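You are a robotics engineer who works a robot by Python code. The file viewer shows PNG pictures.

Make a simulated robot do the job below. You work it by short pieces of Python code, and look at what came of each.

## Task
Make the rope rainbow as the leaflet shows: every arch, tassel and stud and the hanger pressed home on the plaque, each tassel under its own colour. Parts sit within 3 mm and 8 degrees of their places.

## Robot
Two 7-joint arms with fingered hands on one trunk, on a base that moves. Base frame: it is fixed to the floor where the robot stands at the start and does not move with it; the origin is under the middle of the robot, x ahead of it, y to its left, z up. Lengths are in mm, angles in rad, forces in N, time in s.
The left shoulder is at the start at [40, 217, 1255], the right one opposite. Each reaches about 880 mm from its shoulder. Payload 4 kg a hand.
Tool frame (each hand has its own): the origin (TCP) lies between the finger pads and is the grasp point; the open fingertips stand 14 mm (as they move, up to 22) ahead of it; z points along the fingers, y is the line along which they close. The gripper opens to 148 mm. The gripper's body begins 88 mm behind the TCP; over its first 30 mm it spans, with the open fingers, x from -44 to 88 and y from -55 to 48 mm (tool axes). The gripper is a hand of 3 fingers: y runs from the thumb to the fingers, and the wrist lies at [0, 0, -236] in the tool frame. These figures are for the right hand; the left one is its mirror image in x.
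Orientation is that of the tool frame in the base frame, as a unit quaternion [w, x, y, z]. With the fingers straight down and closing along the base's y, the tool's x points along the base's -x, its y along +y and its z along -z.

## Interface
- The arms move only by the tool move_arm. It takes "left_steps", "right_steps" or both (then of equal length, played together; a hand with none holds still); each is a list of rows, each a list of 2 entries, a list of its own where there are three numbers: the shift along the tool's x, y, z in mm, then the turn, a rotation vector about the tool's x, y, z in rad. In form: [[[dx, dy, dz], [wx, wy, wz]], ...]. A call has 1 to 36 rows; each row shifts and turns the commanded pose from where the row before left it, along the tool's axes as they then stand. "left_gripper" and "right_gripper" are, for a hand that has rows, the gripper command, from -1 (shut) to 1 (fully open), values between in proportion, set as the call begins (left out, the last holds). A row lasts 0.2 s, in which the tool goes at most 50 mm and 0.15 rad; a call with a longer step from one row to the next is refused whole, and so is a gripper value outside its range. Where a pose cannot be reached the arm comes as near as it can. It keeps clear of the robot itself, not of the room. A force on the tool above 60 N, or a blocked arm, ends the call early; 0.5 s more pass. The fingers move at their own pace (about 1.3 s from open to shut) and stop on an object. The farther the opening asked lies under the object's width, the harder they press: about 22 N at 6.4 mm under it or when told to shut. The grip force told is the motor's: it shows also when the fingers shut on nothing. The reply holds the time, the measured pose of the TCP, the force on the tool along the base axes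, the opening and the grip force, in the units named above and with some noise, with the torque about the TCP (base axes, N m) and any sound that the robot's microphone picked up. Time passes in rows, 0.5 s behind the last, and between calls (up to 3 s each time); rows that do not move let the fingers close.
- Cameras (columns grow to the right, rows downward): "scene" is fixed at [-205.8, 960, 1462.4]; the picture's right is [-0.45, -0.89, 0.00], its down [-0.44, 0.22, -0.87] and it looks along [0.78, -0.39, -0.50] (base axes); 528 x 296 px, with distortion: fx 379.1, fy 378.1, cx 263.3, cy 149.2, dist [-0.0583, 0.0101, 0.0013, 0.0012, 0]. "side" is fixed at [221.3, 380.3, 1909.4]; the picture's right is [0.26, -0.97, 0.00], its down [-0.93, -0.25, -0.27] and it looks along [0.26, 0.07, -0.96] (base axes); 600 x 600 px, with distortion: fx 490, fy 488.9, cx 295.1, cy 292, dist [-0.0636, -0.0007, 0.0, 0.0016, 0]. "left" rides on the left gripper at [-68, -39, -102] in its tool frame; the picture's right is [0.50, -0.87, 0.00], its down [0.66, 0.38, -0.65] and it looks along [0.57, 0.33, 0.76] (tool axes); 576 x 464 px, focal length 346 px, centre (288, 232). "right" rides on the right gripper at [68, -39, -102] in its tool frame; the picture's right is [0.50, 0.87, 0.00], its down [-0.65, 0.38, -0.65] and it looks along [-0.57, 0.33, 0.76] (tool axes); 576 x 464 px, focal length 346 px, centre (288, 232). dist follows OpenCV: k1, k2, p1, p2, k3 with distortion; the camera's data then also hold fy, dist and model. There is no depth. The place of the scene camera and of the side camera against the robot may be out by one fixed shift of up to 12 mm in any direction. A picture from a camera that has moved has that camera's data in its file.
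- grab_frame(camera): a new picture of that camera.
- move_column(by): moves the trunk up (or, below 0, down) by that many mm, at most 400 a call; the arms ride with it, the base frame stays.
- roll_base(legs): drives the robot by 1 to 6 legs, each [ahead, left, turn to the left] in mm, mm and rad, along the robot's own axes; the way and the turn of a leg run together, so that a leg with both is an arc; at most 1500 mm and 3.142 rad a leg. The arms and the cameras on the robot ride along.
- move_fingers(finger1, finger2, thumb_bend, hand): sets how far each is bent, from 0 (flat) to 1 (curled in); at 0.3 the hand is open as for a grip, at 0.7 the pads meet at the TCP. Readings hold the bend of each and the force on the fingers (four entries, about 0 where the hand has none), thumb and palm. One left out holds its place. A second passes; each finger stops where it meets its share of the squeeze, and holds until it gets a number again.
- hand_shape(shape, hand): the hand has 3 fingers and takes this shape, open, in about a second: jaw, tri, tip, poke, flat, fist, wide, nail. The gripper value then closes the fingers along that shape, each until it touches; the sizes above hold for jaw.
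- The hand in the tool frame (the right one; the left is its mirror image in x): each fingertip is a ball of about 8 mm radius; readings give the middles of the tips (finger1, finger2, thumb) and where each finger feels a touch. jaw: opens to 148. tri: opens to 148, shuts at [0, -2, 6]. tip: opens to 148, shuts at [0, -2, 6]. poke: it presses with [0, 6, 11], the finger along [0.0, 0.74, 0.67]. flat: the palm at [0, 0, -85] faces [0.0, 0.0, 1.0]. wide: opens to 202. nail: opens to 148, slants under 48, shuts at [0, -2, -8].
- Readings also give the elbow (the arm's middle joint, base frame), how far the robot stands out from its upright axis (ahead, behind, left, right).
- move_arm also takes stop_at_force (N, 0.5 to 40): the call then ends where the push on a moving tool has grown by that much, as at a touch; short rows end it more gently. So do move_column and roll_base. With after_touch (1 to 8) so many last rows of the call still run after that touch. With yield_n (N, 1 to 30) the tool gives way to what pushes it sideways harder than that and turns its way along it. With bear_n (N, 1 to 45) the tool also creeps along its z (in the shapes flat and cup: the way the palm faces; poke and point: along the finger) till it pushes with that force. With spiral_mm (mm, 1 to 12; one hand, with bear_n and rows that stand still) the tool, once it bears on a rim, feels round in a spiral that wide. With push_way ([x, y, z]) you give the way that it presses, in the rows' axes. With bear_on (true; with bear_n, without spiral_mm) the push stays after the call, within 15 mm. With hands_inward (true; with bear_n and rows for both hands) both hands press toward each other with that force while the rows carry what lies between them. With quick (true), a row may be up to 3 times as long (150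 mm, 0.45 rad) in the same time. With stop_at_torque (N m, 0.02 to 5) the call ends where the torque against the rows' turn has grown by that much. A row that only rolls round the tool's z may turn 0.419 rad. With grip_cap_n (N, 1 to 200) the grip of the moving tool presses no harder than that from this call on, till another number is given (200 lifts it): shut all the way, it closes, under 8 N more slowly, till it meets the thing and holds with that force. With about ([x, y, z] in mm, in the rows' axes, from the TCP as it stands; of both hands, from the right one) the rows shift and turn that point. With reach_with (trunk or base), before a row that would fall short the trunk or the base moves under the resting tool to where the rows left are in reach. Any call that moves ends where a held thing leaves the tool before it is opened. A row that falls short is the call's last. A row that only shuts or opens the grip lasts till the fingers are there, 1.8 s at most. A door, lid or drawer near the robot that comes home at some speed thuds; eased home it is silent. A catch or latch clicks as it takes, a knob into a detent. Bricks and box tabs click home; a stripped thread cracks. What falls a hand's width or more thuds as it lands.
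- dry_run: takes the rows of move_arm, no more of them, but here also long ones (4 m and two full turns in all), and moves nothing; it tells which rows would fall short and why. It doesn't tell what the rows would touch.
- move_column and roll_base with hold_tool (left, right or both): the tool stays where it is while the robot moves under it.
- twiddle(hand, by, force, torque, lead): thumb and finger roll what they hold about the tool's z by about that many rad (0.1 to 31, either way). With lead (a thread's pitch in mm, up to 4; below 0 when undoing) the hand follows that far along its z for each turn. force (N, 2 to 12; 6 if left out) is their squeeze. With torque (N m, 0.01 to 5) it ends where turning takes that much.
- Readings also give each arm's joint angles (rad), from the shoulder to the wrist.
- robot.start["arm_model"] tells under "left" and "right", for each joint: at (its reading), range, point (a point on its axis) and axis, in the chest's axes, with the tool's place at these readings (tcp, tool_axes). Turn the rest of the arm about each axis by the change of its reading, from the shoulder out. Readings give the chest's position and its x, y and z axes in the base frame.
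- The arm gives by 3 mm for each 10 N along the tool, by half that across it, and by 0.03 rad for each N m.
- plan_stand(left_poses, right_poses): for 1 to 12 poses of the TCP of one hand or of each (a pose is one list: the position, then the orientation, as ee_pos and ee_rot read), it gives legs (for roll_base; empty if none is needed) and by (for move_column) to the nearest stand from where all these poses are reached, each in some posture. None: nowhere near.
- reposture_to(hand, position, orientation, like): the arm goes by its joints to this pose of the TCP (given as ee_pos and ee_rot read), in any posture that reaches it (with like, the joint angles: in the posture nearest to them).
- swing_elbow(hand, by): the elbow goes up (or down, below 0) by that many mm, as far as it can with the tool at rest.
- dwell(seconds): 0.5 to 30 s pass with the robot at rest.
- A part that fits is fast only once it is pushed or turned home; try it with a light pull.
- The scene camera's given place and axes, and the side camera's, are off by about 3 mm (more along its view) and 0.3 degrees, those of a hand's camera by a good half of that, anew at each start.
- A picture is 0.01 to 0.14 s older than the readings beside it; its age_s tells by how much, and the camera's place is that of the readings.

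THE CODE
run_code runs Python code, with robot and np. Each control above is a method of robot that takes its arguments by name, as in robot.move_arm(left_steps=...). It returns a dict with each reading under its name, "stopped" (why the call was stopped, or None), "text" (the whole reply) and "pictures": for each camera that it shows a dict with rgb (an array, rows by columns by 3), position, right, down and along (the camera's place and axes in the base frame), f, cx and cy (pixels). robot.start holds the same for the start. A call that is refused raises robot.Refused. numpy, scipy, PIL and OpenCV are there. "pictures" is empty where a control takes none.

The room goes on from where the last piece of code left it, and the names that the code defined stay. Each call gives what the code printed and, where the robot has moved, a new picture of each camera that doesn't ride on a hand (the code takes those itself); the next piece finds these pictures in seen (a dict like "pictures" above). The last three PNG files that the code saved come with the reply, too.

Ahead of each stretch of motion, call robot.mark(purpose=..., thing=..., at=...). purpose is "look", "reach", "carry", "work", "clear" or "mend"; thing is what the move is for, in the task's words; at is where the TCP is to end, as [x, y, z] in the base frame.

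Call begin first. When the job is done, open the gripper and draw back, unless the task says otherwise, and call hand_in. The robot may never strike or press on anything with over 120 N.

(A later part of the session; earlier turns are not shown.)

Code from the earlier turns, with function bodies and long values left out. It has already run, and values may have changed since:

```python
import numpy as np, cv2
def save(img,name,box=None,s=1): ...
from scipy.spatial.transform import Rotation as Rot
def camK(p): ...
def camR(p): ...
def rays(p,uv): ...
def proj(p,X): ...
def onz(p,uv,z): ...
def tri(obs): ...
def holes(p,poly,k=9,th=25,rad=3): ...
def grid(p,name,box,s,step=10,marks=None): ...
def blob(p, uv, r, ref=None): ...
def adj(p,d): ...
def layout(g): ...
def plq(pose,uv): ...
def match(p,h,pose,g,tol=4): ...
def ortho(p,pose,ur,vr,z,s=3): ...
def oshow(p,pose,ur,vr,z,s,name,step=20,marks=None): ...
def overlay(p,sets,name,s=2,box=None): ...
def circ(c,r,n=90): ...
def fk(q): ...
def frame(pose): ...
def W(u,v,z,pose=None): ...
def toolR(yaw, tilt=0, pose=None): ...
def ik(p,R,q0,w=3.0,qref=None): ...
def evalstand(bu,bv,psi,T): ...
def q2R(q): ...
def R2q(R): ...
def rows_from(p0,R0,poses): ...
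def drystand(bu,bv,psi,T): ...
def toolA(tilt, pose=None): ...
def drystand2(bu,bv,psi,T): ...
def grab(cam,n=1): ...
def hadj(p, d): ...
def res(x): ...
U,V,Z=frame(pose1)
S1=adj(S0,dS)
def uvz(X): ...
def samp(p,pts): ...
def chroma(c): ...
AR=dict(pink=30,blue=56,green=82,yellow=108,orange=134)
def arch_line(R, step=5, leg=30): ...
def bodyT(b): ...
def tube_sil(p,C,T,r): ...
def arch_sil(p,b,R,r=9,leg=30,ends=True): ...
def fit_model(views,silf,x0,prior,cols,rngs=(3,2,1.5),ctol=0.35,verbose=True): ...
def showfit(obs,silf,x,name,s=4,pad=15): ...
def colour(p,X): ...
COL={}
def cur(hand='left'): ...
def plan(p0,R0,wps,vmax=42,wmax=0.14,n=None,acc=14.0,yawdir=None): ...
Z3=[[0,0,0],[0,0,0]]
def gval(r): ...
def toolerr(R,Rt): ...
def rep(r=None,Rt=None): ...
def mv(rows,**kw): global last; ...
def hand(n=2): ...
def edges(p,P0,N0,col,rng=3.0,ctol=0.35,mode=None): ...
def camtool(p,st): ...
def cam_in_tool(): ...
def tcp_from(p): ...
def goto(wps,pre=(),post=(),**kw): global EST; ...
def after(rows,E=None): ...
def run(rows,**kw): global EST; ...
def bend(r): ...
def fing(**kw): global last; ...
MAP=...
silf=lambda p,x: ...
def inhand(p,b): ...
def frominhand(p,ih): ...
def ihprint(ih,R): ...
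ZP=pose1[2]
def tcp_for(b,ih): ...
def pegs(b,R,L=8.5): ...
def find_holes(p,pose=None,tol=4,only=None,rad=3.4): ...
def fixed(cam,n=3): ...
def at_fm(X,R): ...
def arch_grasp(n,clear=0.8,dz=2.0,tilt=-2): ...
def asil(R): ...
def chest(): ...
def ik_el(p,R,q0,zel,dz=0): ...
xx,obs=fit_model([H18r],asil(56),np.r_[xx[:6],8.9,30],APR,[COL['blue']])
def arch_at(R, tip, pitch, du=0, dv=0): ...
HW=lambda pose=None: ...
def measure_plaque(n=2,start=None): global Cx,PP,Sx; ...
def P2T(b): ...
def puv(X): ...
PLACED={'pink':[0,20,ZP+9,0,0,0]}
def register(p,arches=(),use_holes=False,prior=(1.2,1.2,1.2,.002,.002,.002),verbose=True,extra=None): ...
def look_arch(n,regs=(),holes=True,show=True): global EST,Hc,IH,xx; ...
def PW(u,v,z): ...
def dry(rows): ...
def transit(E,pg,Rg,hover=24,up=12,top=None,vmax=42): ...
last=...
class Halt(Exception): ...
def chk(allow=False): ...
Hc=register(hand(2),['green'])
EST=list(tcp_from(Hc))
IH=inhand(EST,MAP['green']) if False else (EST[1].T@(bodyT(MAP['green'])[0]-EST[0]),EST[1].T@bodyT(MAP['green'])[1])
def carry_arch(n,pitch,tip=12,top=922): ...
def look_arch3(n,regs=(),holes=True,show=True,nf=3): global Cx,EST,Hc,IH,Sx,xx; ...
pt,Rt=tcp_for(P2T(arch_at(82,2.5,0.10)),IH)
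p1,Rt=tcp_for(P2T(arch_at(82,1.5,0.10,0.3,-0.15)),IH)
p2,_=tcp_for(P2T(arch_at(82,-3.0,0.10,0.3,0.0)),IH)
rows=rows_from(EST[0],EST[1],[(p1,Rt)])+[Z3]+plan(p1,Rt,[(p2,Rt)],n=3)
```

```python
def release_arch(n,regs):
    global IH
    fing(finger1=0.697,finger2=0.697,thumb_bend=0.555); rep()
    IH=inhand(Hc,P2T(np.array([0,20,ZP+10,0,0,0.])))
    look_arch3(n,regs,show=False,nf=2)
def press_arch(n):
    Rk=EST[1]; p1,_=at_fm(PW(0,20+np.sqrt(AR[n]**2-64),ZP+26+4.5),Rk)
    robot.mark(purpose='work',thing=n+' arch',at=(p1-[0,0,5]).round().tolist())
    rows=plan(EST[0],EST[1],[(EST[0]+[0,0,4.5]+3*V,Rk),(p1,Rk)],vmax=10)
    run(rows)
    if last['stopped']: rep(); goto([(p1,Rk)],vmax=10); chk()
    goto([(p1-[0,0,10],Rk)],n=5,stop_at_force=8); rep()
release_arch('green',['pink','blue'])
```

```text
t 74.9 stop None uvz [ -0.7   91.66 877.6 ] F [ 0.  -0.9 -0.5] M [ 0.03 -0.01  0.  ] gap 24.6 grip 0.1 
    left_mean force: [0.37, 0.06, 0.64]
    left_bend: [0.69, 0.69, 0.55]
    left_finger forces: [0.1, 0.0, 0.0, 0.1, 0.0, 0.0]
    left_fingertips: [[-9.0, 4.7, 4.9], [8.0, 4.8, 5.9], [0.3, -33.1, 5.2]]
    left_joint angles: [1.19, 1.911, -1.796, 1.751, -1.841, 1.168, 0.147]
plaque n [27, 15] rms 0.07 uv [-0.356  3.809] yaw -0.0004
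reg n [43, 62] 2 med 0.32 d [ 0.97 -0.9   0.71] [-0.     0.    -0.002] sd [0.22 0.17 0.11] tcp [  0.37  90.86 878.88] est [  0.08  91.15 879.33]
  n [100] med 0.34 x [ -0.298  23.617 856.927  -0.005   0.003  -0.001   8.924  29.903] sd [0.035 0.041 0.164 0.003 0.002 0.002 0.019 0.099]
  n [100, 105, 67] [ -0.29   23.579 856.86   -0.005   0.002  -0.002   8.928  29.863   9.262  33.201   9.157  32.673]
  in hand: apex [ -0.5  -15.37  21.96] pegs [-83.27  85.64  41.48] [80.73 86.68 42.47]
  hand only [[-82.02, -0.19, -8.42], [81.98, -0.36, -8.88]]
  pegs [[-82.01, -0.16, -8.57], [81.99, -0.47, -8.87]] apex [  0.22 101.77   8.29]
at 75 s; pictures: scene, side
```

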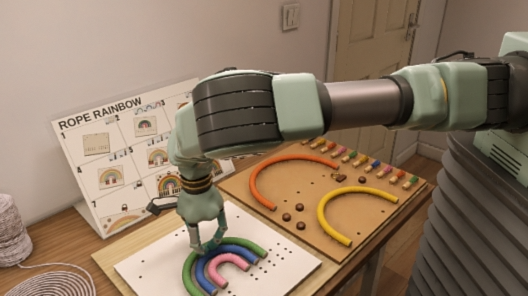

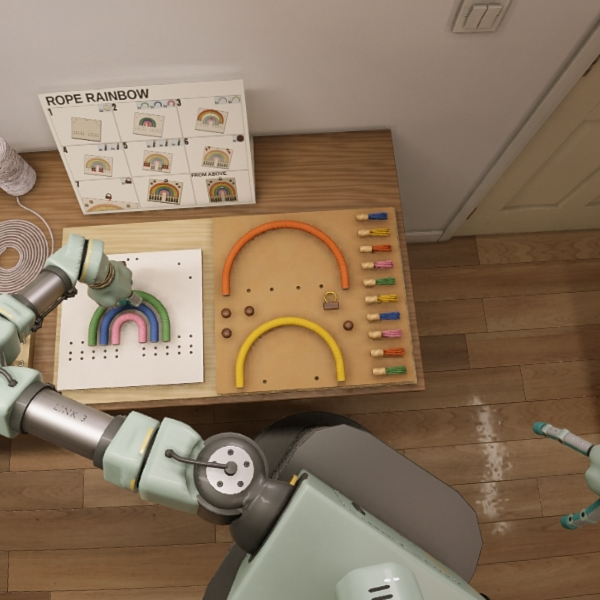

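```python
press_arch('green')
```

```text
t 77.7 stop stopped in row 5 (left hand): the force on the tool changed by as much as was asked; the commanded pose now lies on the row's line, as far along as the tool got uvz [ -1.58 111.31 879.4 ] F [-0.4 -0.1  5.4] M [-0.07 -0.03 -0.01] gap 24.9 grip 1.9 
    left_bend: [0.7, 0.69, 0.56]
    left_finger forces: [1.6, 3.4, 0.0, 0.0, 0.1, 0.0]
    left_fingertips: [[-6.6, 4.4, 5.1], [9.1, 4.1, 5.8], [-0.5, -35.0, 5.9]]
    left_touch: [[-5.6, 5.1, 14.5], [6.2, 4.9, 14.6], -]
    left_joint angles: [1.18, 1.868, -1.768, 1.67, -1.81, 1.19, 0.096]
    left joints allow a turn about the tool's z of: [3.142, -2.967]
    heard: snap
    stopped in row 5 (left hand): the force on the tool changed by as much as was asked; the commanded pose now lies on the row's line, as far along as the tool got
at 78 s; pictures: scene, side
```

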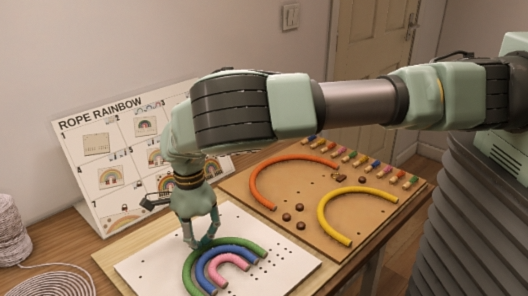

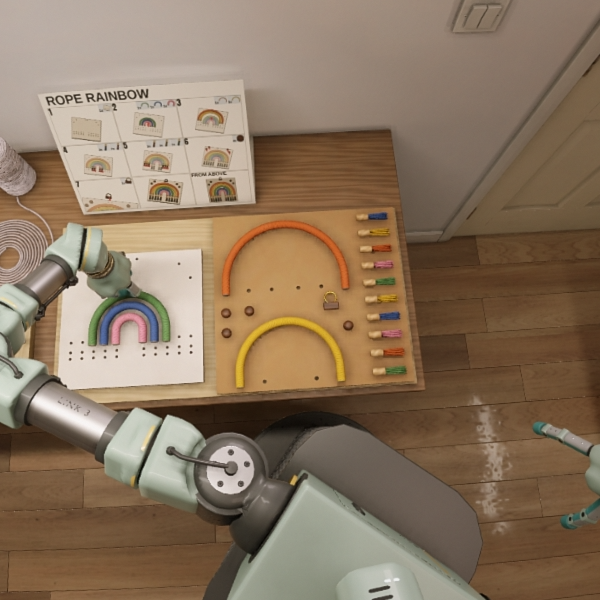

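```python
PLACED['green']=[0,20,ZP+9,0,0,0]
def go_hover(pg,Rg,hover=22,**kw):
    for k in range(3):
        rows=transit(EST,pg,Rg,hover,up=12 if k==0 else 1); E=after(rows)
        t=dry(rows+plan(E[0],E[1],[(pg,Rg)],vmax=10))
        if not t.startswith('every'): raise Halt(t)
        run(rows,**kw)
        if last['stopped'] and 'left the tool' in last['stopped']: print('  (early stop)',uvz(EST[0])); continue
        break
    chk(); rep(Rt=Rg)
pg,Rg=arch_grasp('yellow',clear=0.8)
robot.mark(purpose='reach',thing='yellow arch',at=pg.round().tolist())
go_hover(pg,Rg)
Hc=register(hand(2),['yellow']); EST=list(tcp_from(Hc))
overlay(Hc,[(arch_sil(Hc,MAP['yellow'],108)[0],(0,255,255))],'a.png',2)
```

```text
(early stop) [  1.199 111.413 885.8  ]
t 81.3 stop None uvz [345.72   9.06 883.9 ] F [ 0.2  0.7 -0.3] M [-0.04 -0.03 -0.02] gap 25.8 grip 0.1 rot [ 0.004  0.009 -0.   ]
    left_bend: [0.69, 0.69, 0.56]
    left_finger forces: [0.0, 0.0, 0.0, 0.1, 0.1, 0.0]
    left_fingertips: [[-9.8, 4.9, 6.0], [7.8, 5.0, 6.2], [-0.5, -35.0, 5.9]]
    left_joint angles: [1.169, 1.227, -1.592, 2.328, -2.412, 1.649, 1.29]
    left joints allow a turn about the tool's z of: [4.538, -2.269]
reg n [49] 0 med 0.53 d [ 0.71 -0.38  0.64] [ 0.     0.001 -0.001] sd [0.32 0.28 0.37] tcp [346.16   9.03 883.52] est [346.5    9.97 883.43]
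at 81 s; pictures: scene, side, a.png
```

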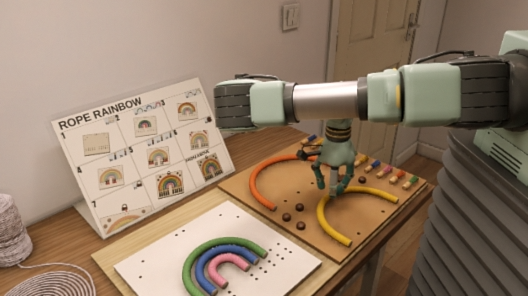

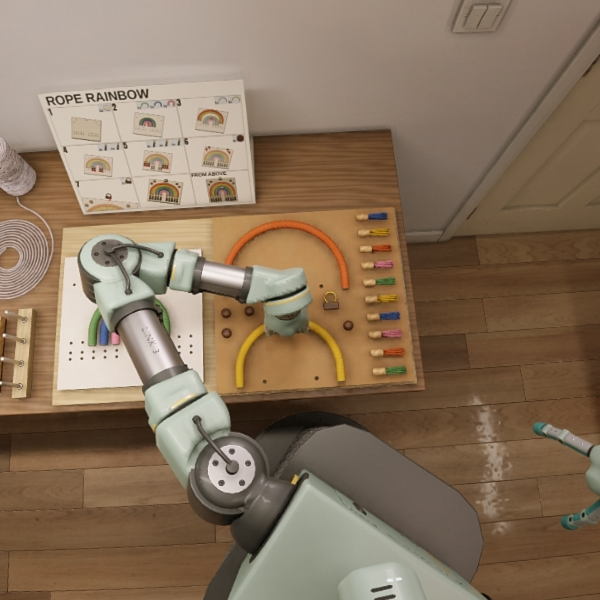

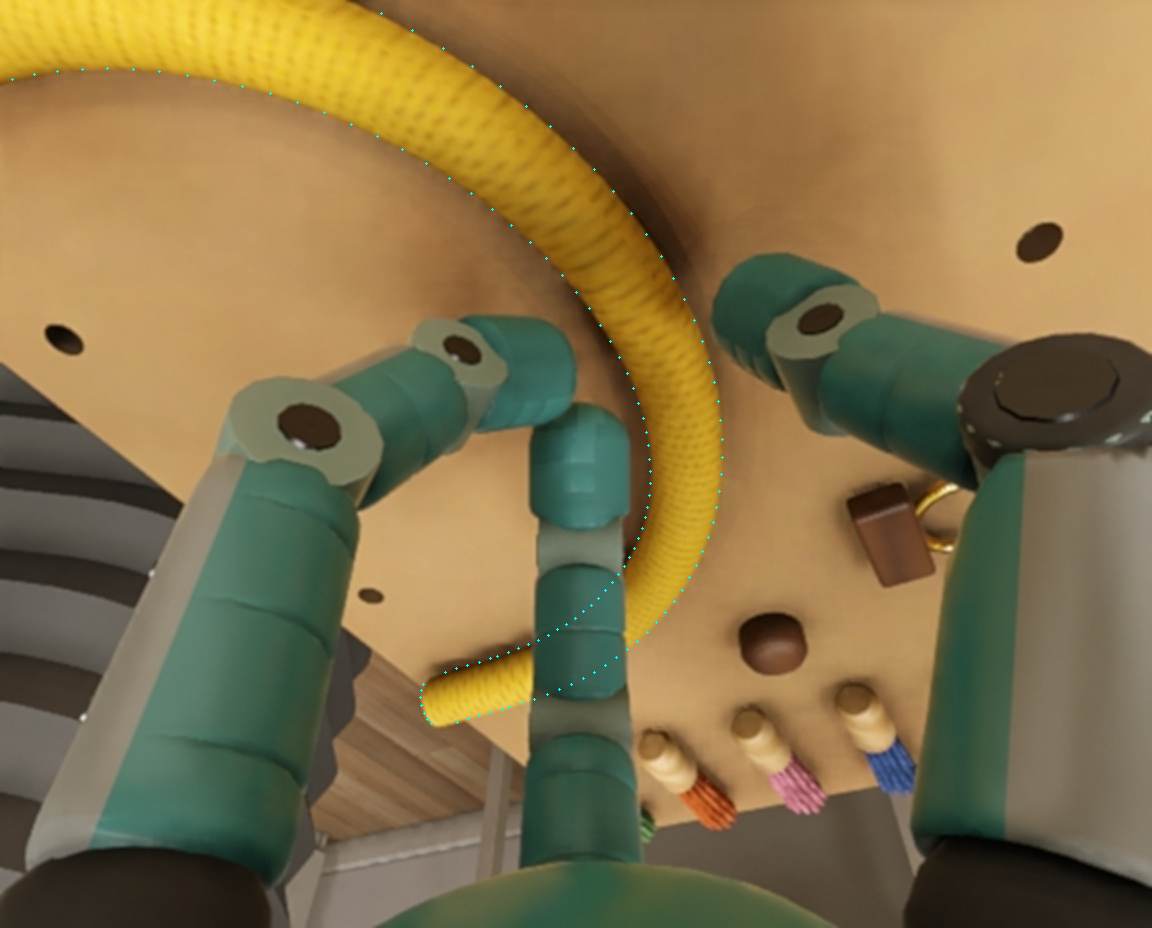

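```python
EST[0]=0.5*(EST[0]+pg+[0,0,22])
goto([(pg,Rg)],vmax=10,stop_at_force=5); chk(); rep(Rt=Rg)
run([Z3]*3,left_gripper=-1,grip_cap_n=20); rep()
def ih_est(b): return (EST[1].T@(bodyT(b)[0]-EST[0]),EST[1].T@bodyT(b)[1])
IH=ih_est(MAP['yellow']); E_=list(EST)
look_arch('yellow',[],holes=False); EST=E_
```

```text
t 83.3 stop None uvz [346.61  10.12 860.8 ] F [ 0.  -0.2  1.2] M [-0.01 -0.02 -0.03] gap 26.3 grip 0.1 rot [-0.001 -0.006 -0.   ]
    left_bend: [0.69, 0.69, 0.56]
    left_finger forces: [0.3, 0.1, 0.0, 0.0, 0.0, 0.0]
    left_fingertips: [[-9.8, 4.9, 6.0], [7.8, 5.0, 6.2], [-0.5, -35.0, 5.9]]
    left_joint angles: [1.112, 1.218, -1.599, 2.292, -2.438, 1.581, 1.306]
    left joints allow a turn about the tool's z of: [4.538, -2.269]
t 84.5 stop None uvz [345.11  11.91 860.3 ] F [ 0.2 -0.3 -0.5] M [ 0.02 -0.01 -0.02] gap 16.6 grip 20.0 
    left_mean force: [-0.52, -0.2, 0.17]
    left_bend: [0.71, 0.71, 0.59]
    left_finger forces: [0.0, 0.0, 0.0, 0.1, 17.2, 0.0]
    left_fingertips: [[-5.2, 2.4, 6.8], [5.1, 2.3, 6.2], [0.1, -26.9, 5.1]]
    left_touch: [-, -, [1.2, -22.8, 6.6]]
    left_joint angles: [1.11, 1.22, -1.599, 2.29, -2.438, 1.578, 1.304]
    left joints allow a turn about the tool's z of: [4.538, -2.269]
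reg n [] 0 med 0.0 d [0. 0. 0.] [0. 0. 0.] sd [1.2 1.2 1.2] tcp [346.23  11.52 862.37] est [346.5    9.97 861.43]
  n [43] med 0.2 x [346.355 -83.037 855.34    0.003   0.     -0.001   8.663  30.   ] sd [0.201 0.145 0.543 0.003 0.004 0.002 0.049 0.2  ]
  in hand: apex [  0.25 -13.66   6.24] pegs [-108.26  113.25   28.02] [107.74 113.98  28.77]
  pegs [[238.73, -106.59, -10.39], [454.73, -106.75, -10.42]] apex [346.82  21.27   7.51]
at 85 s; pictures: scene, side, a.png
```

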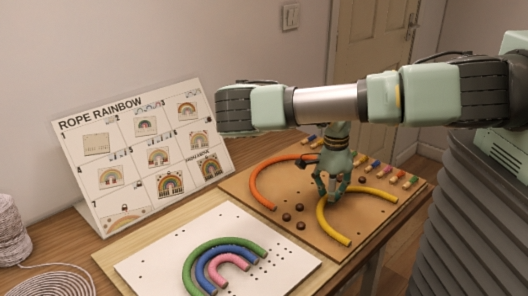

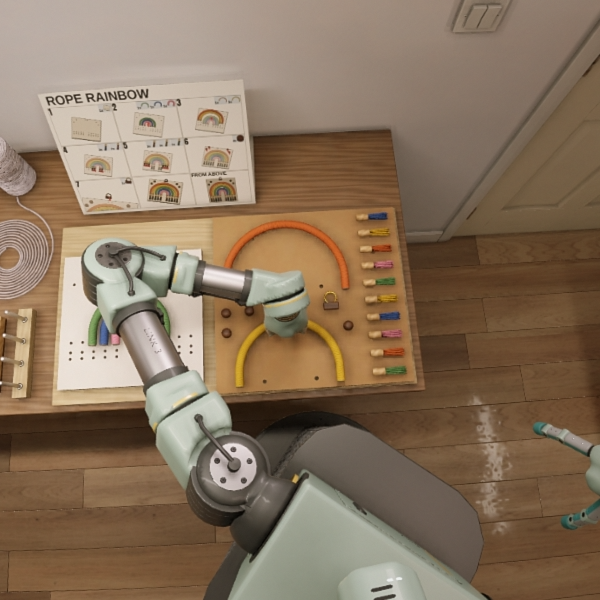

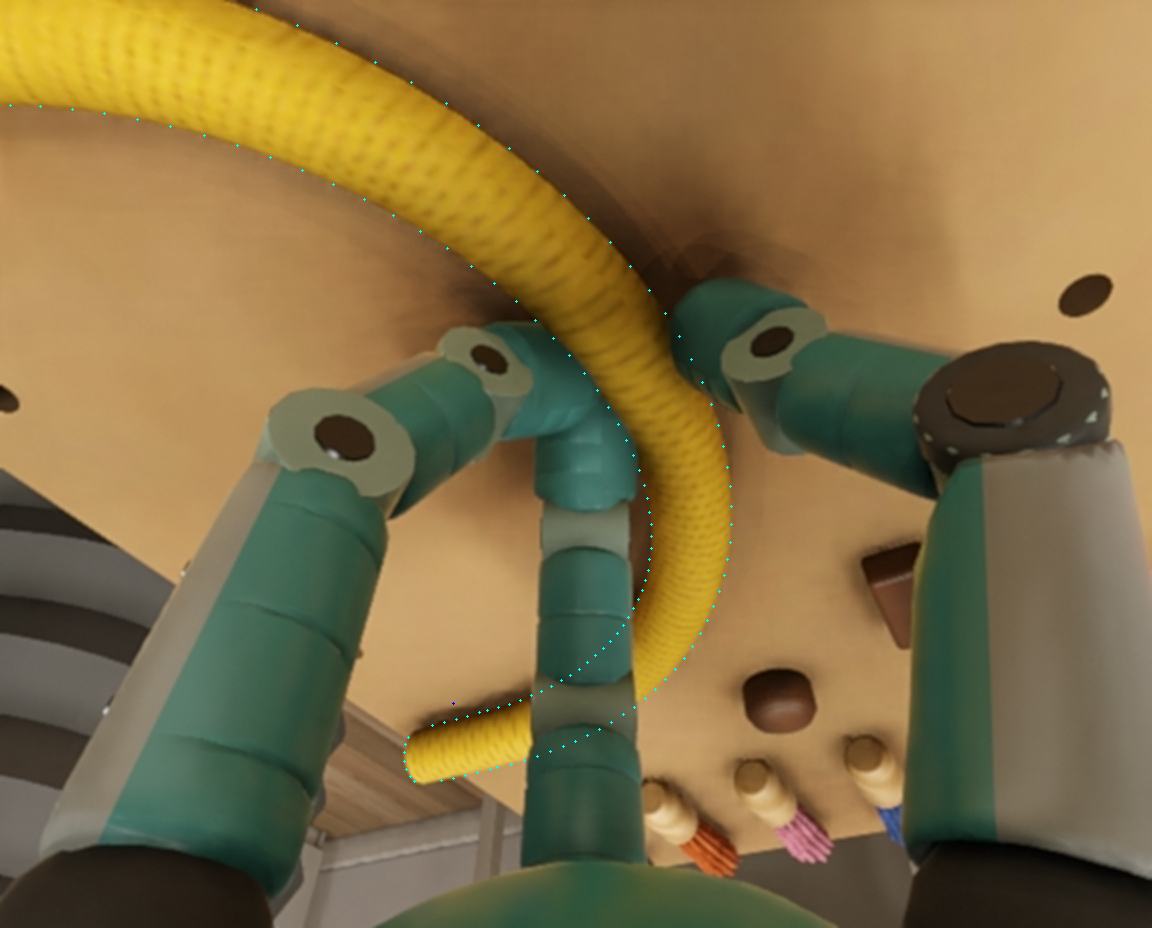

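```python
robot.mark(purpose='carry',thing='yellow arch',at=PW(0,118,890).round().tolist())
def lift_arch(dv=-1.0,h=58,pitch=-0.05):
    p0,R0_=EST; R1=Rot.from_rotvec(pitch*U).as_matrix()@R0_
    goto([(p0+dv*V+[0,0,3],R0_),(p0+dv*V+[0,0,16],R0_),(p0+dv*V+[0,0,h],R1)],vmax=11); chk(); rep()
lift_arch()
E_=list(EST); look_arch('yellow',[],holes=False); EST=E_
```

```text
t 86.5 stop None uvz [345.32  10.04 919.  ] F [-0.5  0.3 -0.8] M [ 0.06 -0.01 -0.01] gap 16.4 grip 19.9 
    left_bend: [0.71, 0.71, 0.59]
    left_finger forces: [0.1, 0.0, 0.1, 0.0, 17.6, 0.0]
    left_fingertips: [[-5.2, 2.4, 6.8], [5.1, 2.3, 6.2], [0.1, -26.9, 5.1]]
    left_touch: [-, -, [1.5, -21.9, 6.4]]
    left_joint angles: [1.229, 1.264, -1.522, 2.334, -2.278, 1.707, 1.208]
    left joints allow a turn about the tool's z of: [4.363, -1.92]
reg n [] 0 med 0.0 d [0. 0. 0.] [0. 0. 0.] sd [1.2 1.2 1.2] tcp [345.2    8.11 919.19] est [346.5    8.97 919.43]
  n [41] med 0.41 x [343.196 -86.38  918.584  -0.063   0.014  -0.018   8.897  29.983] sd [0.398 0.242 0.807 0.004 0.006 0.003 0.068 0.2  ]
  in hand: apex [ -0.1  -13.88   6.26] pegs [-110.83  111.63   24.77] [105.09 115.64  28.93]
  pegs [[235.01, -109.16, 55.65], [450.95, -113.1, 52.77]] apex [345.46  17.7   63.56]
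at 86 s; pictures: scene, side, a.png
```

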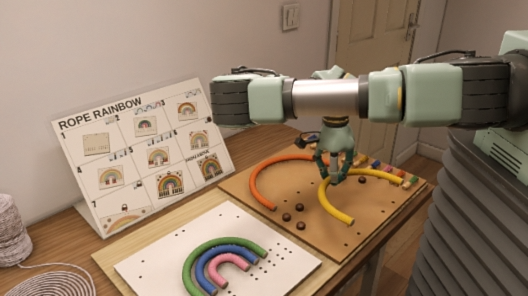

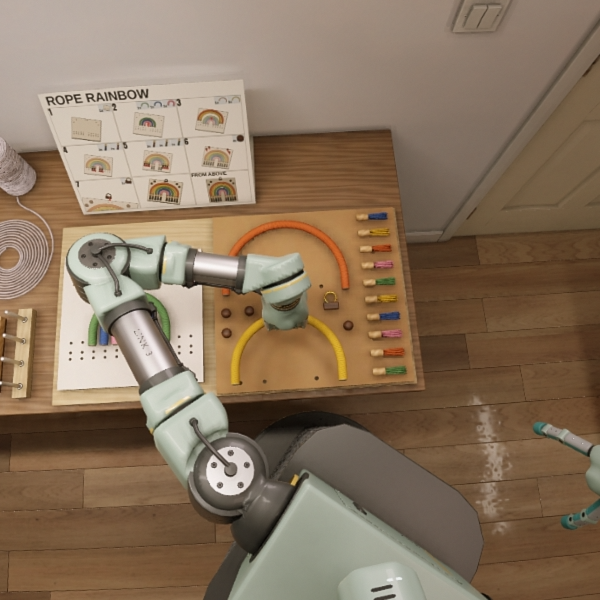

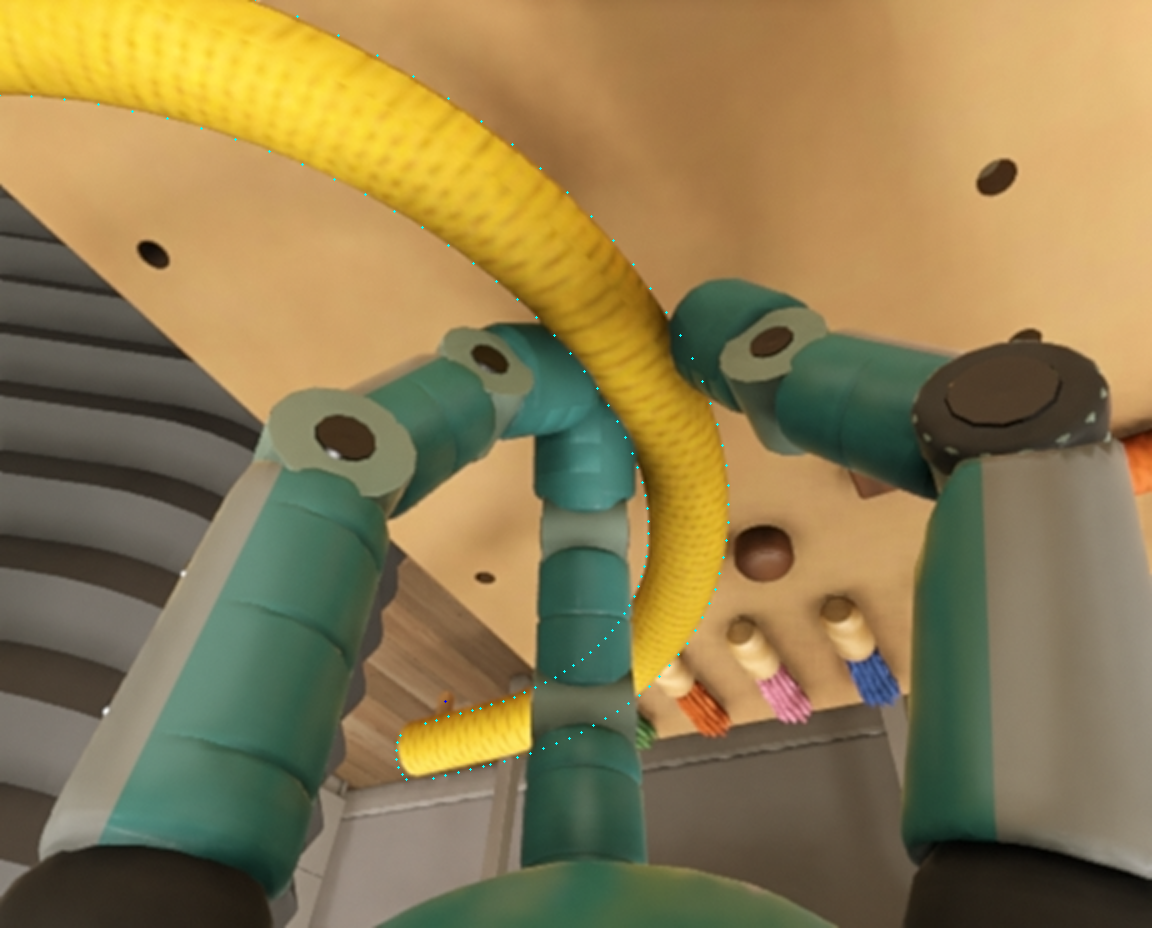

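```python
def carry2(n,pitch,tip=16,vmax=30):
    pt,Rt=tcp_for(P2T(arch_at(AR[n],tip,pitch)),IH); print(uvz(pt))
    robot.mark(purpose='carry',thing=n+' arch',at=pt.round().tolist())
    p0,R0_=EST; u0=uvz(p0); ut=uvz(pt); d=ut[:2]-u0[:2]; d/=np.linalg.norm(d)
    rows=plan(p0,R0_,[(W(*(ut[:2]-45*d),u0[2]+3),R0_),(W(*(ut[:2]-4*d),u0[2]-8),Rt),(pt,Rt)],vmax=vmax,wmax=0.08)
    t=dry(rows); print(len(rows),t)
    if not t.startswith('every'): raise Halt(t)
    run(rows); chk(); rep(Rt=Rt)
carry2('yellow',0.06)
look_arch3('yellow',['pink','blue','green'])
```

```text
[ -0.077 116.443 895.089]
14 every row is in reach
t 90.4 stop None uvz [ -1.66 117.57 892.  ] F [ 0.5  0.2 -0.8] M [-0.01 -0.01  0.  ] gap 16.4 grip 20.3 rot [ 0.005 -0.006  0.002]
    left_bend: [0.71, 0.71, 0.59]
    left_finger forces: [0.0, 0.0, 0.0, 0.0, 17.5, 0.0]
    left_fingertips: [[-5.2, 2.4, 6.8], [5.1, 2.3, 6.2], [-0.2, -26.6, 4.5]]
    left_touch: [-, -, [1.7, -22.3, 6.3]]
    left_joint angles: [1.285, 1.915, -1.812, 1.714, -1.855, 1.176, 0.124]
    left joints allow a turn about the tool's z of: [3.142, -2.967]
plaque n [25, 13] rms 0.08 uv [-0.373  3.834] yaw -0.0005
reg n [32, 61, 60] 4 med 0.26 d [ 1.33 -0.47 -0.61] [-0.001 -0.002 -0.004] sd [0.17 0.11 0.12] tcp [ -0.39 116.9  892.36] est [ -0.08 116.44 895.09]
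  n [76] med 0.31 x [ -1.334  23.38  877.997   0.081  -0.007  -0.007   8.855  29.898] sd [0.219 0.064 0.443 0.002 0.003 0.002 0.032 0.1  ]
  n [79, 131, 121] [ -0.808  23.28  876.571   0.089  -0.015  -0.011   8.907  29.845   9.089  32.692   8.895  31.29 ]
  in hand: apex [  0.74 -13.69   6.75] pegs [-111.03  110.23   29.25] [104.87 116.18  32.12]
  hand only [[-108.95, 1.7, 10.03], [107.04, 0.34, 11.5]]
  pegs [[-108.36, 2.28, 7.67], [107.6, -0.13, 10.72]] apex [  0.62 127.01  37.97]
at 90 s; pictures: scene, side, a.png
```

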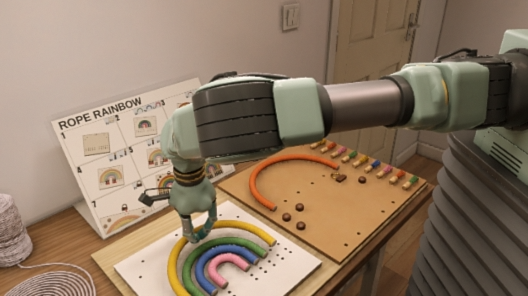

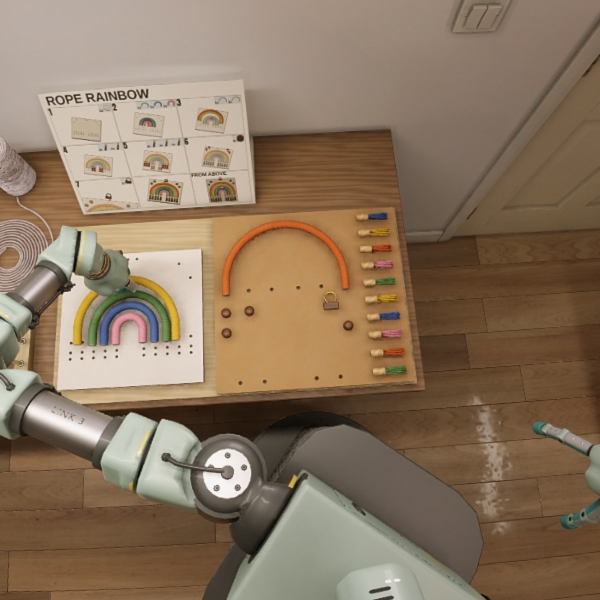

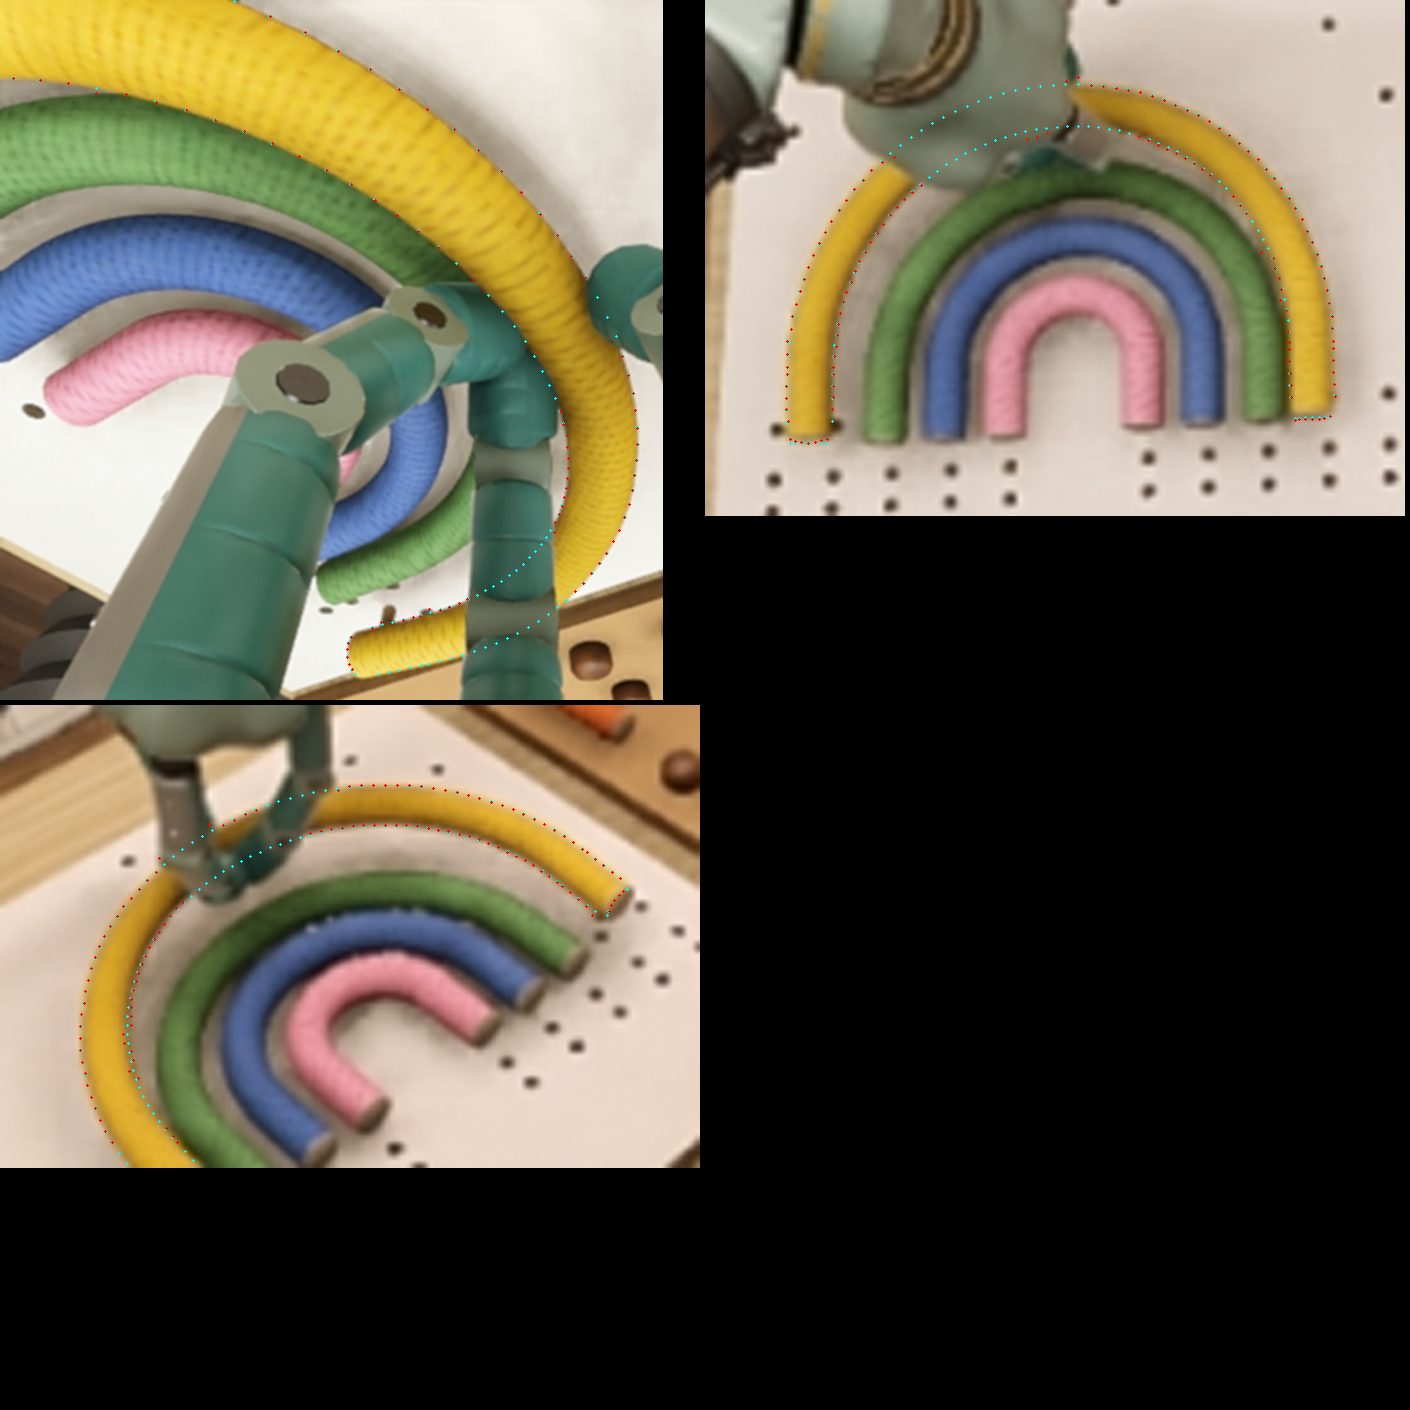

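```python
pt,Rt=tcp_for(P2T(arch_at(108,2.5,0.08)),IH)
goto([(pt,Rt)],vmax=4,wmax=0.02); chk(); rep(Rt=Rt)
look_arch3('yellow',['pink','blue','green'],show=False)
overlay(Hc,[(HW(),(255,0,0)),(pegs(xx[:6],108),(0,0,255))],'a.png',8,(160,290,300,400))
```

```text
t 91.3 stop None uvz [  0.39 116.76 884.3 ] F [-0.1  1.  -0.2] M [ 0.03 -0.   -0.03] gap 16.4 grip 20.1 rot [-0.003 -0.002  0.001]
    left_bend: [0.71, 0.71, 0.59]
    left_finger forces: [0.0, 0.1, 0.0, 0.1, 17.5, 0.0]
    left_fingertips: [[-5.2, 2.4, 6.8], [5.1, 2.3, 6.2], [-0.2, -26.6, 4.5]]
    left_touch: [-, -, [0.9, -21.7, 6.2]]
    left_joint angles: [1.278, 1.895, -1.829, 1.703, -1.859, 1.166, 0.148]
    left joints allow a turn about the tool's z of: [3.142, -2.967]
plaque n [24, 13] rms 0.08 uv [-0.364  3.847] yaw -0.0004
reg n [32, 62, 59] 4 med 0.31 d [ 1.02 -0.13  0.83] [ 0.    -0.003 -0.003] sd [0.17 0.11 0.11] tcp [  0.21 116.41 884.65] est [ -0.77 116.13 884.69]
  n [75] med 0.3 x [  0.068  22.667 871.238   0.069   0.003   0.002   8.872  29.896] sd [0.248 0.071 0.472 0.002 0.003 0.002 0.035 0.1  ]
  n [78, 105, 95] [  0.456  22.565 870.144   0.075  -0.004  -0.001   8.919  29.87    9.129  32.988   9.05   31.534]
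  in hand: apex [  0.55 -13.67   6.81] pegs [-110.96  110.5    29.17] [104.95 116.04  31.91]
  hand only [[-107.58, -0.18, 4.5], [108.42, 0.31, 3.95]]
  pegs [[-107.13, 0.14, 2.61], [108.87, 0.01, 3.43]] apex [  0.85 126.42  30.02]
at 91 s; pictures: scene, side, a.png
```

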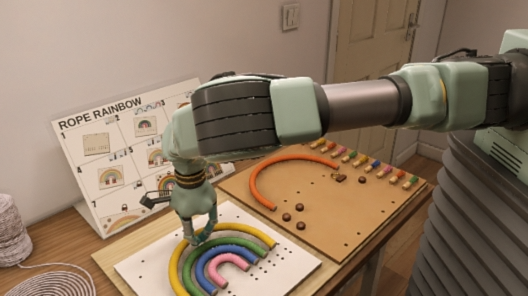

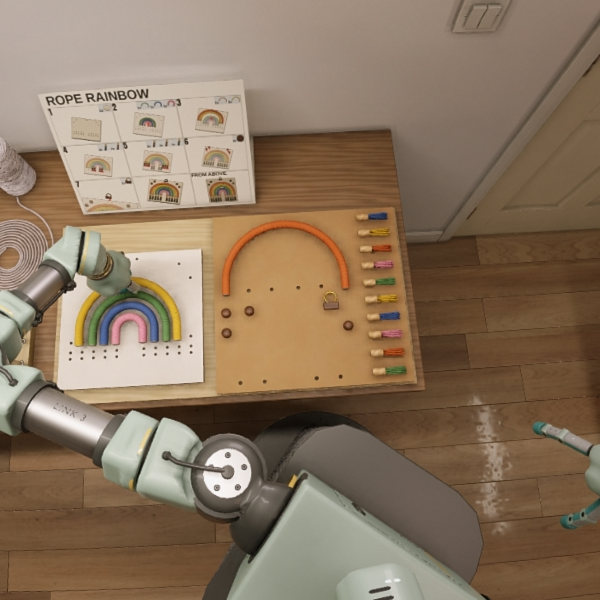

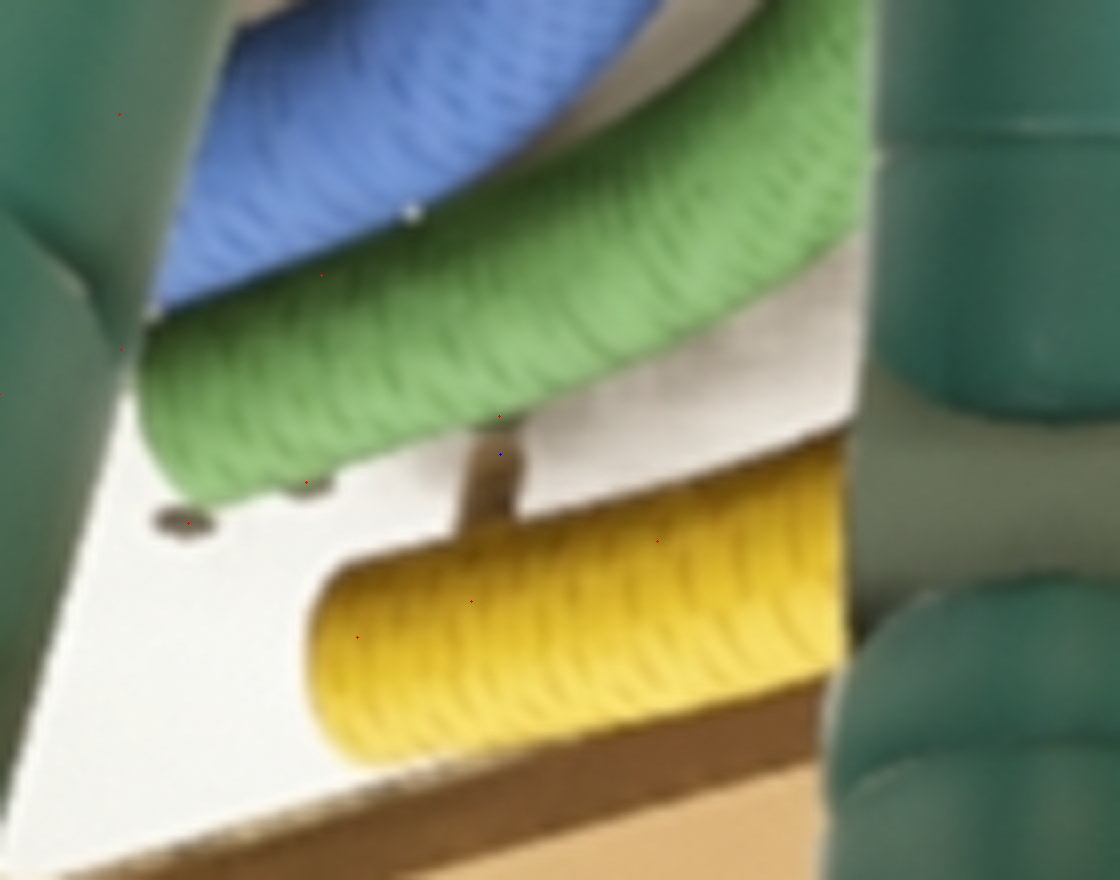

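```python
p1,Rt=tcp_for(P2T(arch_at(108,1.8,0.08,0.25,-0.1)),IH); p2,_=tcp_for(P2T(arch_at(108,-3.3,0.08,0.25,0.0)),IH)
rows=rows_from(EST[0],EST[1],[(p1,Rt)])+plan(p1,Rt,[(p2,Rt)],n=3)
run(rows,stop_at_force=3); rep(Rt=Rt)
look_arch3('yellow',['pink','blue','green'],show=False)
```

```text
t 93.3 stop None uvz [ -0.09 116.29 878.2 ] F [ 0.4  2.1 -0.4] M [ 0.04 -0.   -0.01] gap 16.4 grip 19.8 rot [0.002 0.002 0.003]
    left_bend: [0.71, 0.71, 0.59]
    left_finger forces: [0.1, 0.1, 0.0, 0.0, 18.8, 0.0]
    left_fingertips: [[-5.2, 2.4, 6.8], [5.1, 2.3, 6.2], [-0.2, -26.9, 4.6]]
    left_touch: [-, -, [1.3, -21.2, 6.2]]
    left_joint angles: [1.276, 1.892, -1.85, 1.707, -1.864, 1.134, 0.171]
    left joints allow a turn about the tool's z of: [3.142, -3.491]
plaque n [25, 12] rms 0.08 uv [-0.354  3.841] yaw -0.0004
reg n [32, 59, 73] 3 med 0.31 d [1.38 0.1  1.68] [ 0.    -0.001 -0.003] sd [0.18 0.11 0.2 ] tcp [ -0.15 115.71 878.61] est [ -0.35 116.15 878.93]
  n [62] med 0.32 x [ -0.131  22.24  863.397   0.085   0.006  -0.      8.901  29.899] sd [0.216 0.063 0.479 0.002 0.003 0.002 0.035 0.1  ]
  n [64, 78, 63] [  0.032  22.188 862.994   0.086   0.003  -0.      8.916  29.906   8.924  33.01    9.     31.286]
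  in hand: apex [  0.53 -13.85   6.81] pegs [-110.86  110.38   29.48] [105.06 115.69  32.28]
  hand only [[-107.89, -0.11, -3.23], [108.1, 0.02, -4.59]]
  pegs [[-107.69, -0.08, -3.97], [108.31, -0.07, -4.71]] apex [  0.41 125.95  24.11]
at 93 s; pictures: scene, side
```

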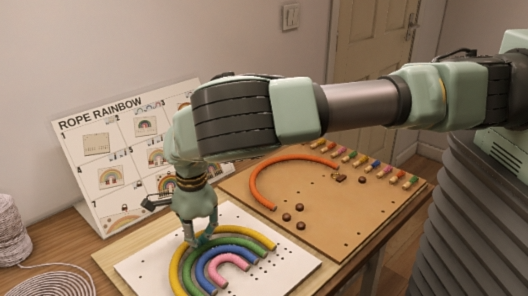

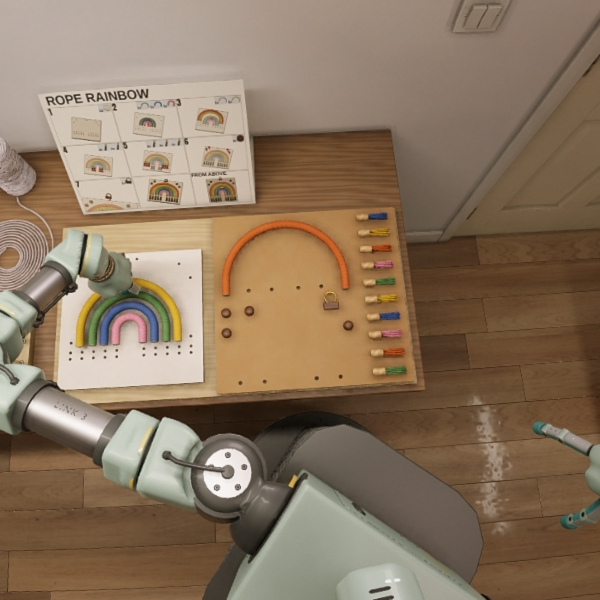

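```python
release_arch('yellow',['pink','blue','green'])
pp=puv(pegs(xx[:6],108))
if np.all(pp[:,2]<-7) and np.all(np.abs(pp[:,1])<1.5): press_arch('yellow')
```

```text
t 94.6 stop None uvz [ -0.6 115.1 880.7] F [0.  2.2 6.2] M [-0.01  0.03  0.01] gap 25.9 grip 3.6 
    left_mean force: [1.18, 0.67, 1.62]
    left_bend: [0.69, 0.69, 0.55]
    left_finger forces: [3.7, 3.2, 0.0, 0.1, 0.0, 0.1]
    left_fingertips: [[-9.5, 5.3, 5.8], [7.8, 5.8, 6.2], [0.4, -35.1, 4.4]]
    left_touch: [[-6.6, 8.4, 15.0], [4.2, 9.1, 14.4], -]
    left_joint angles: [1.274, 1.894, -1.845, 1.709, -1.864, 1.138, 0.169]
plaque n [25, 13] rms 0.07 uv [-0.36   3.832] yaw -0.0004
reg n [33, 62, 72] 4 med 0.28 d [ 0.45 -0.2   0.71] [ 0.    -0.002 -0.003] sd [0.16 0.11 0.18] tcp [ -0.09 115.09 880.16] est [ -0.15 115.71 878.61]
  n [91] med 0.34 x [ -0.636  23.638 857.123  -0.001   0.004  -0.001   8.828  29.901] sd [0.15  0.06  0.45  0.002 0.003 0.002 0.031 0.1  ]
  n [92, 97, 87] [ -0.518  23.575 856.6     0.002  -0.     -0.003   8.845  29.87    9.096  33.407   9.063  31.109]
  in hand: apex [  0.05 -15.66  23.86] pegs [-111.56  109.83   36.09] [104.34 115.77  38.18]
  hand only [[-108.36, -0.11, -8.15], [107.63, -0.3, -8.93]]
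  pegs [[-108.21, 0.08, -9.17], [107.78, -0.51, -9.09]] apex [  0.13 127.74   8.69]
t 95.5 stop stopped in row 3 (left hand): the held thing left the tool; the commanded pose is now the measured one uvz [ -1.12 117.28 880.1 ] F [-0.4  0.1 -0.2] M [-0.   -0.01  0.01] gap 25.7 grip 0.0 
    left_bend: [0.69, 0.69, 0.55]
    left_finger forces: [0.0, 0.0, 0.0, 0.1, 0.0, 0.0]
    left_fingertips: [[-9.5, 5.3, 5.8], [7.9, 5.0, 5.6], [0.4, -35.1, 4.4]]
    left_joint angles: [1.265, 1.892, -1.838, 1.703, -1.859, 1.14, 0.166]
    left joints allow a turn about the tool's z of: [3.142, -3.491]
    stopped in row 3 (left hand): the held thing left the tool; the commanded pose is now the measured one
t 98.2 stop stopped in row 5 (left hand): the force on the tool changed by as much as was asked; the commanded pose now lies on the row's line, as far along as the tool got uvz [ -2.65 135.67 879.9 ] F [-1.8 -0.2  4.2] M [-0.01  0.04 -0.01] gap 26.5 grip 2.4 
    left_bend: [0.7, 0.68, 0.55]
    left_finger forces: [4.0, 0.3, 0.0, 0.0, 0.1, 0.0]
    left_fingertips: [[-7.2, 5.0, 6.0], [9.4, 7.1, 6.7], [0.1, -35.4, 5.9]]
    left_touch: [[-4.8, 6.3, 14.9], -, -]
    left_joint angles: [1.257, 1.847, -1.819, 1.632, -1.829, 1.154, 0.126]
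    left joints allow a turn about the tool's z of: [3.142, -2.967]
    heard: snap
    stopped in row 5 (left hand): the force on the tool changed by as much as was asked; the commanded pose now lies on the row's line, as far along as the tool got
at 98 s; pictures: scene, side
```

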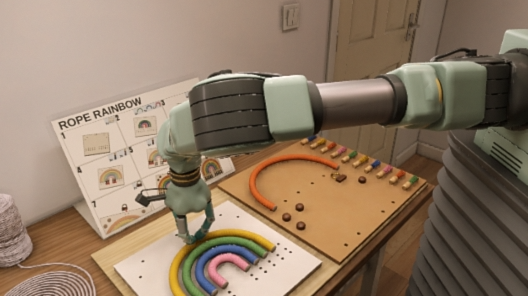

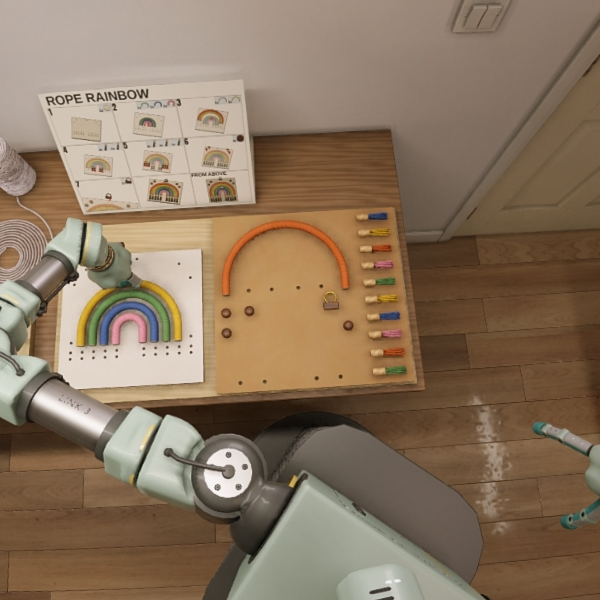

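```python
PLACED['yellow']=[0,20,ZP+9,0,0,0]
xo,_=fit_model([Sx],asil(134),np.r_[MAP['orange'],8.9,30.5],[3,3,.01,.001,.001,.03,1,1],[COL['orange']]); 
xo0,_=fit_model([S1],asil(134),np.r_[346.5,120,853.5,0,0,0,8.9,30.5],[3,3,.01,.001,.001,.03,1,1],[COL['orange']])
MAP['orange']=np.r_[346.5,120,853.5,0,0,0]+(xo-xo0)[:6]; print(MAP['orange'])
pg,Rg=arch_grasp('orange',clear=1.2)
robot.mark(purpose='reach',thing='orange arch',at=pg.round().tolist())
go_hover(pg,Rg)
Hc=register(hand(2),['orange'])
overlay(Hc,[(arch_sil(Hc,MAP['orange'],134)[0],(0,255,255))],'a.png',2)
```

```text
n [20] med 0.19 x [348.049 119.951 853.517  -0.     -0.     -0.      8.993  30.5  ] sd [0.767 0.847 0.01  0.001 0.001 0.03  0.884 1.   ]
  n [21] med 0.16 x [347.047 119.917 853.5    -0.      0.      0.012   9.792  30.5  ] sd [0.636 0.826 0.01  0.001 0.001 0.029 0.677 1.   ]
[347.502 120.034 853.517  -0.     -0.     -0.012]
t 100.8 stop None uvz [347.77 235.09 882.3 ] F [-0.6  0.7 -0.4] M [ 0.   -0.02  0.  ] gap 27.6 grip 0.0 rot [ 0.001  0.003 -0.005]
    left_bend: [0.69, 0.69, 0.55]
    left_finger forces: [0.0, 0.0, 0.0, 0.0, 0.1, 0.0]
    left_fingertips: [[-8.7, 5.2, 5.6], [8.4, 4.8, 6.2], [0.1, -35.4, 5.9]]
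    left_joint angles: [1.344, 1.066, -1.621, 1.424, -2.087, 1.583, 0.545]
    left joints allow a turn about the tool's z of: [3.491, -2.618]
reg n [27] 0 med 0.25 d [-0.68  1.51  0.6 ] [ 0.001  0.    -0.001] sd [0.39 0.63 0.55] tcp [346.76 235.75 884.05] est [347.5  240.68 883.45]
at 101 s; pictures: scene, side, a.png
```

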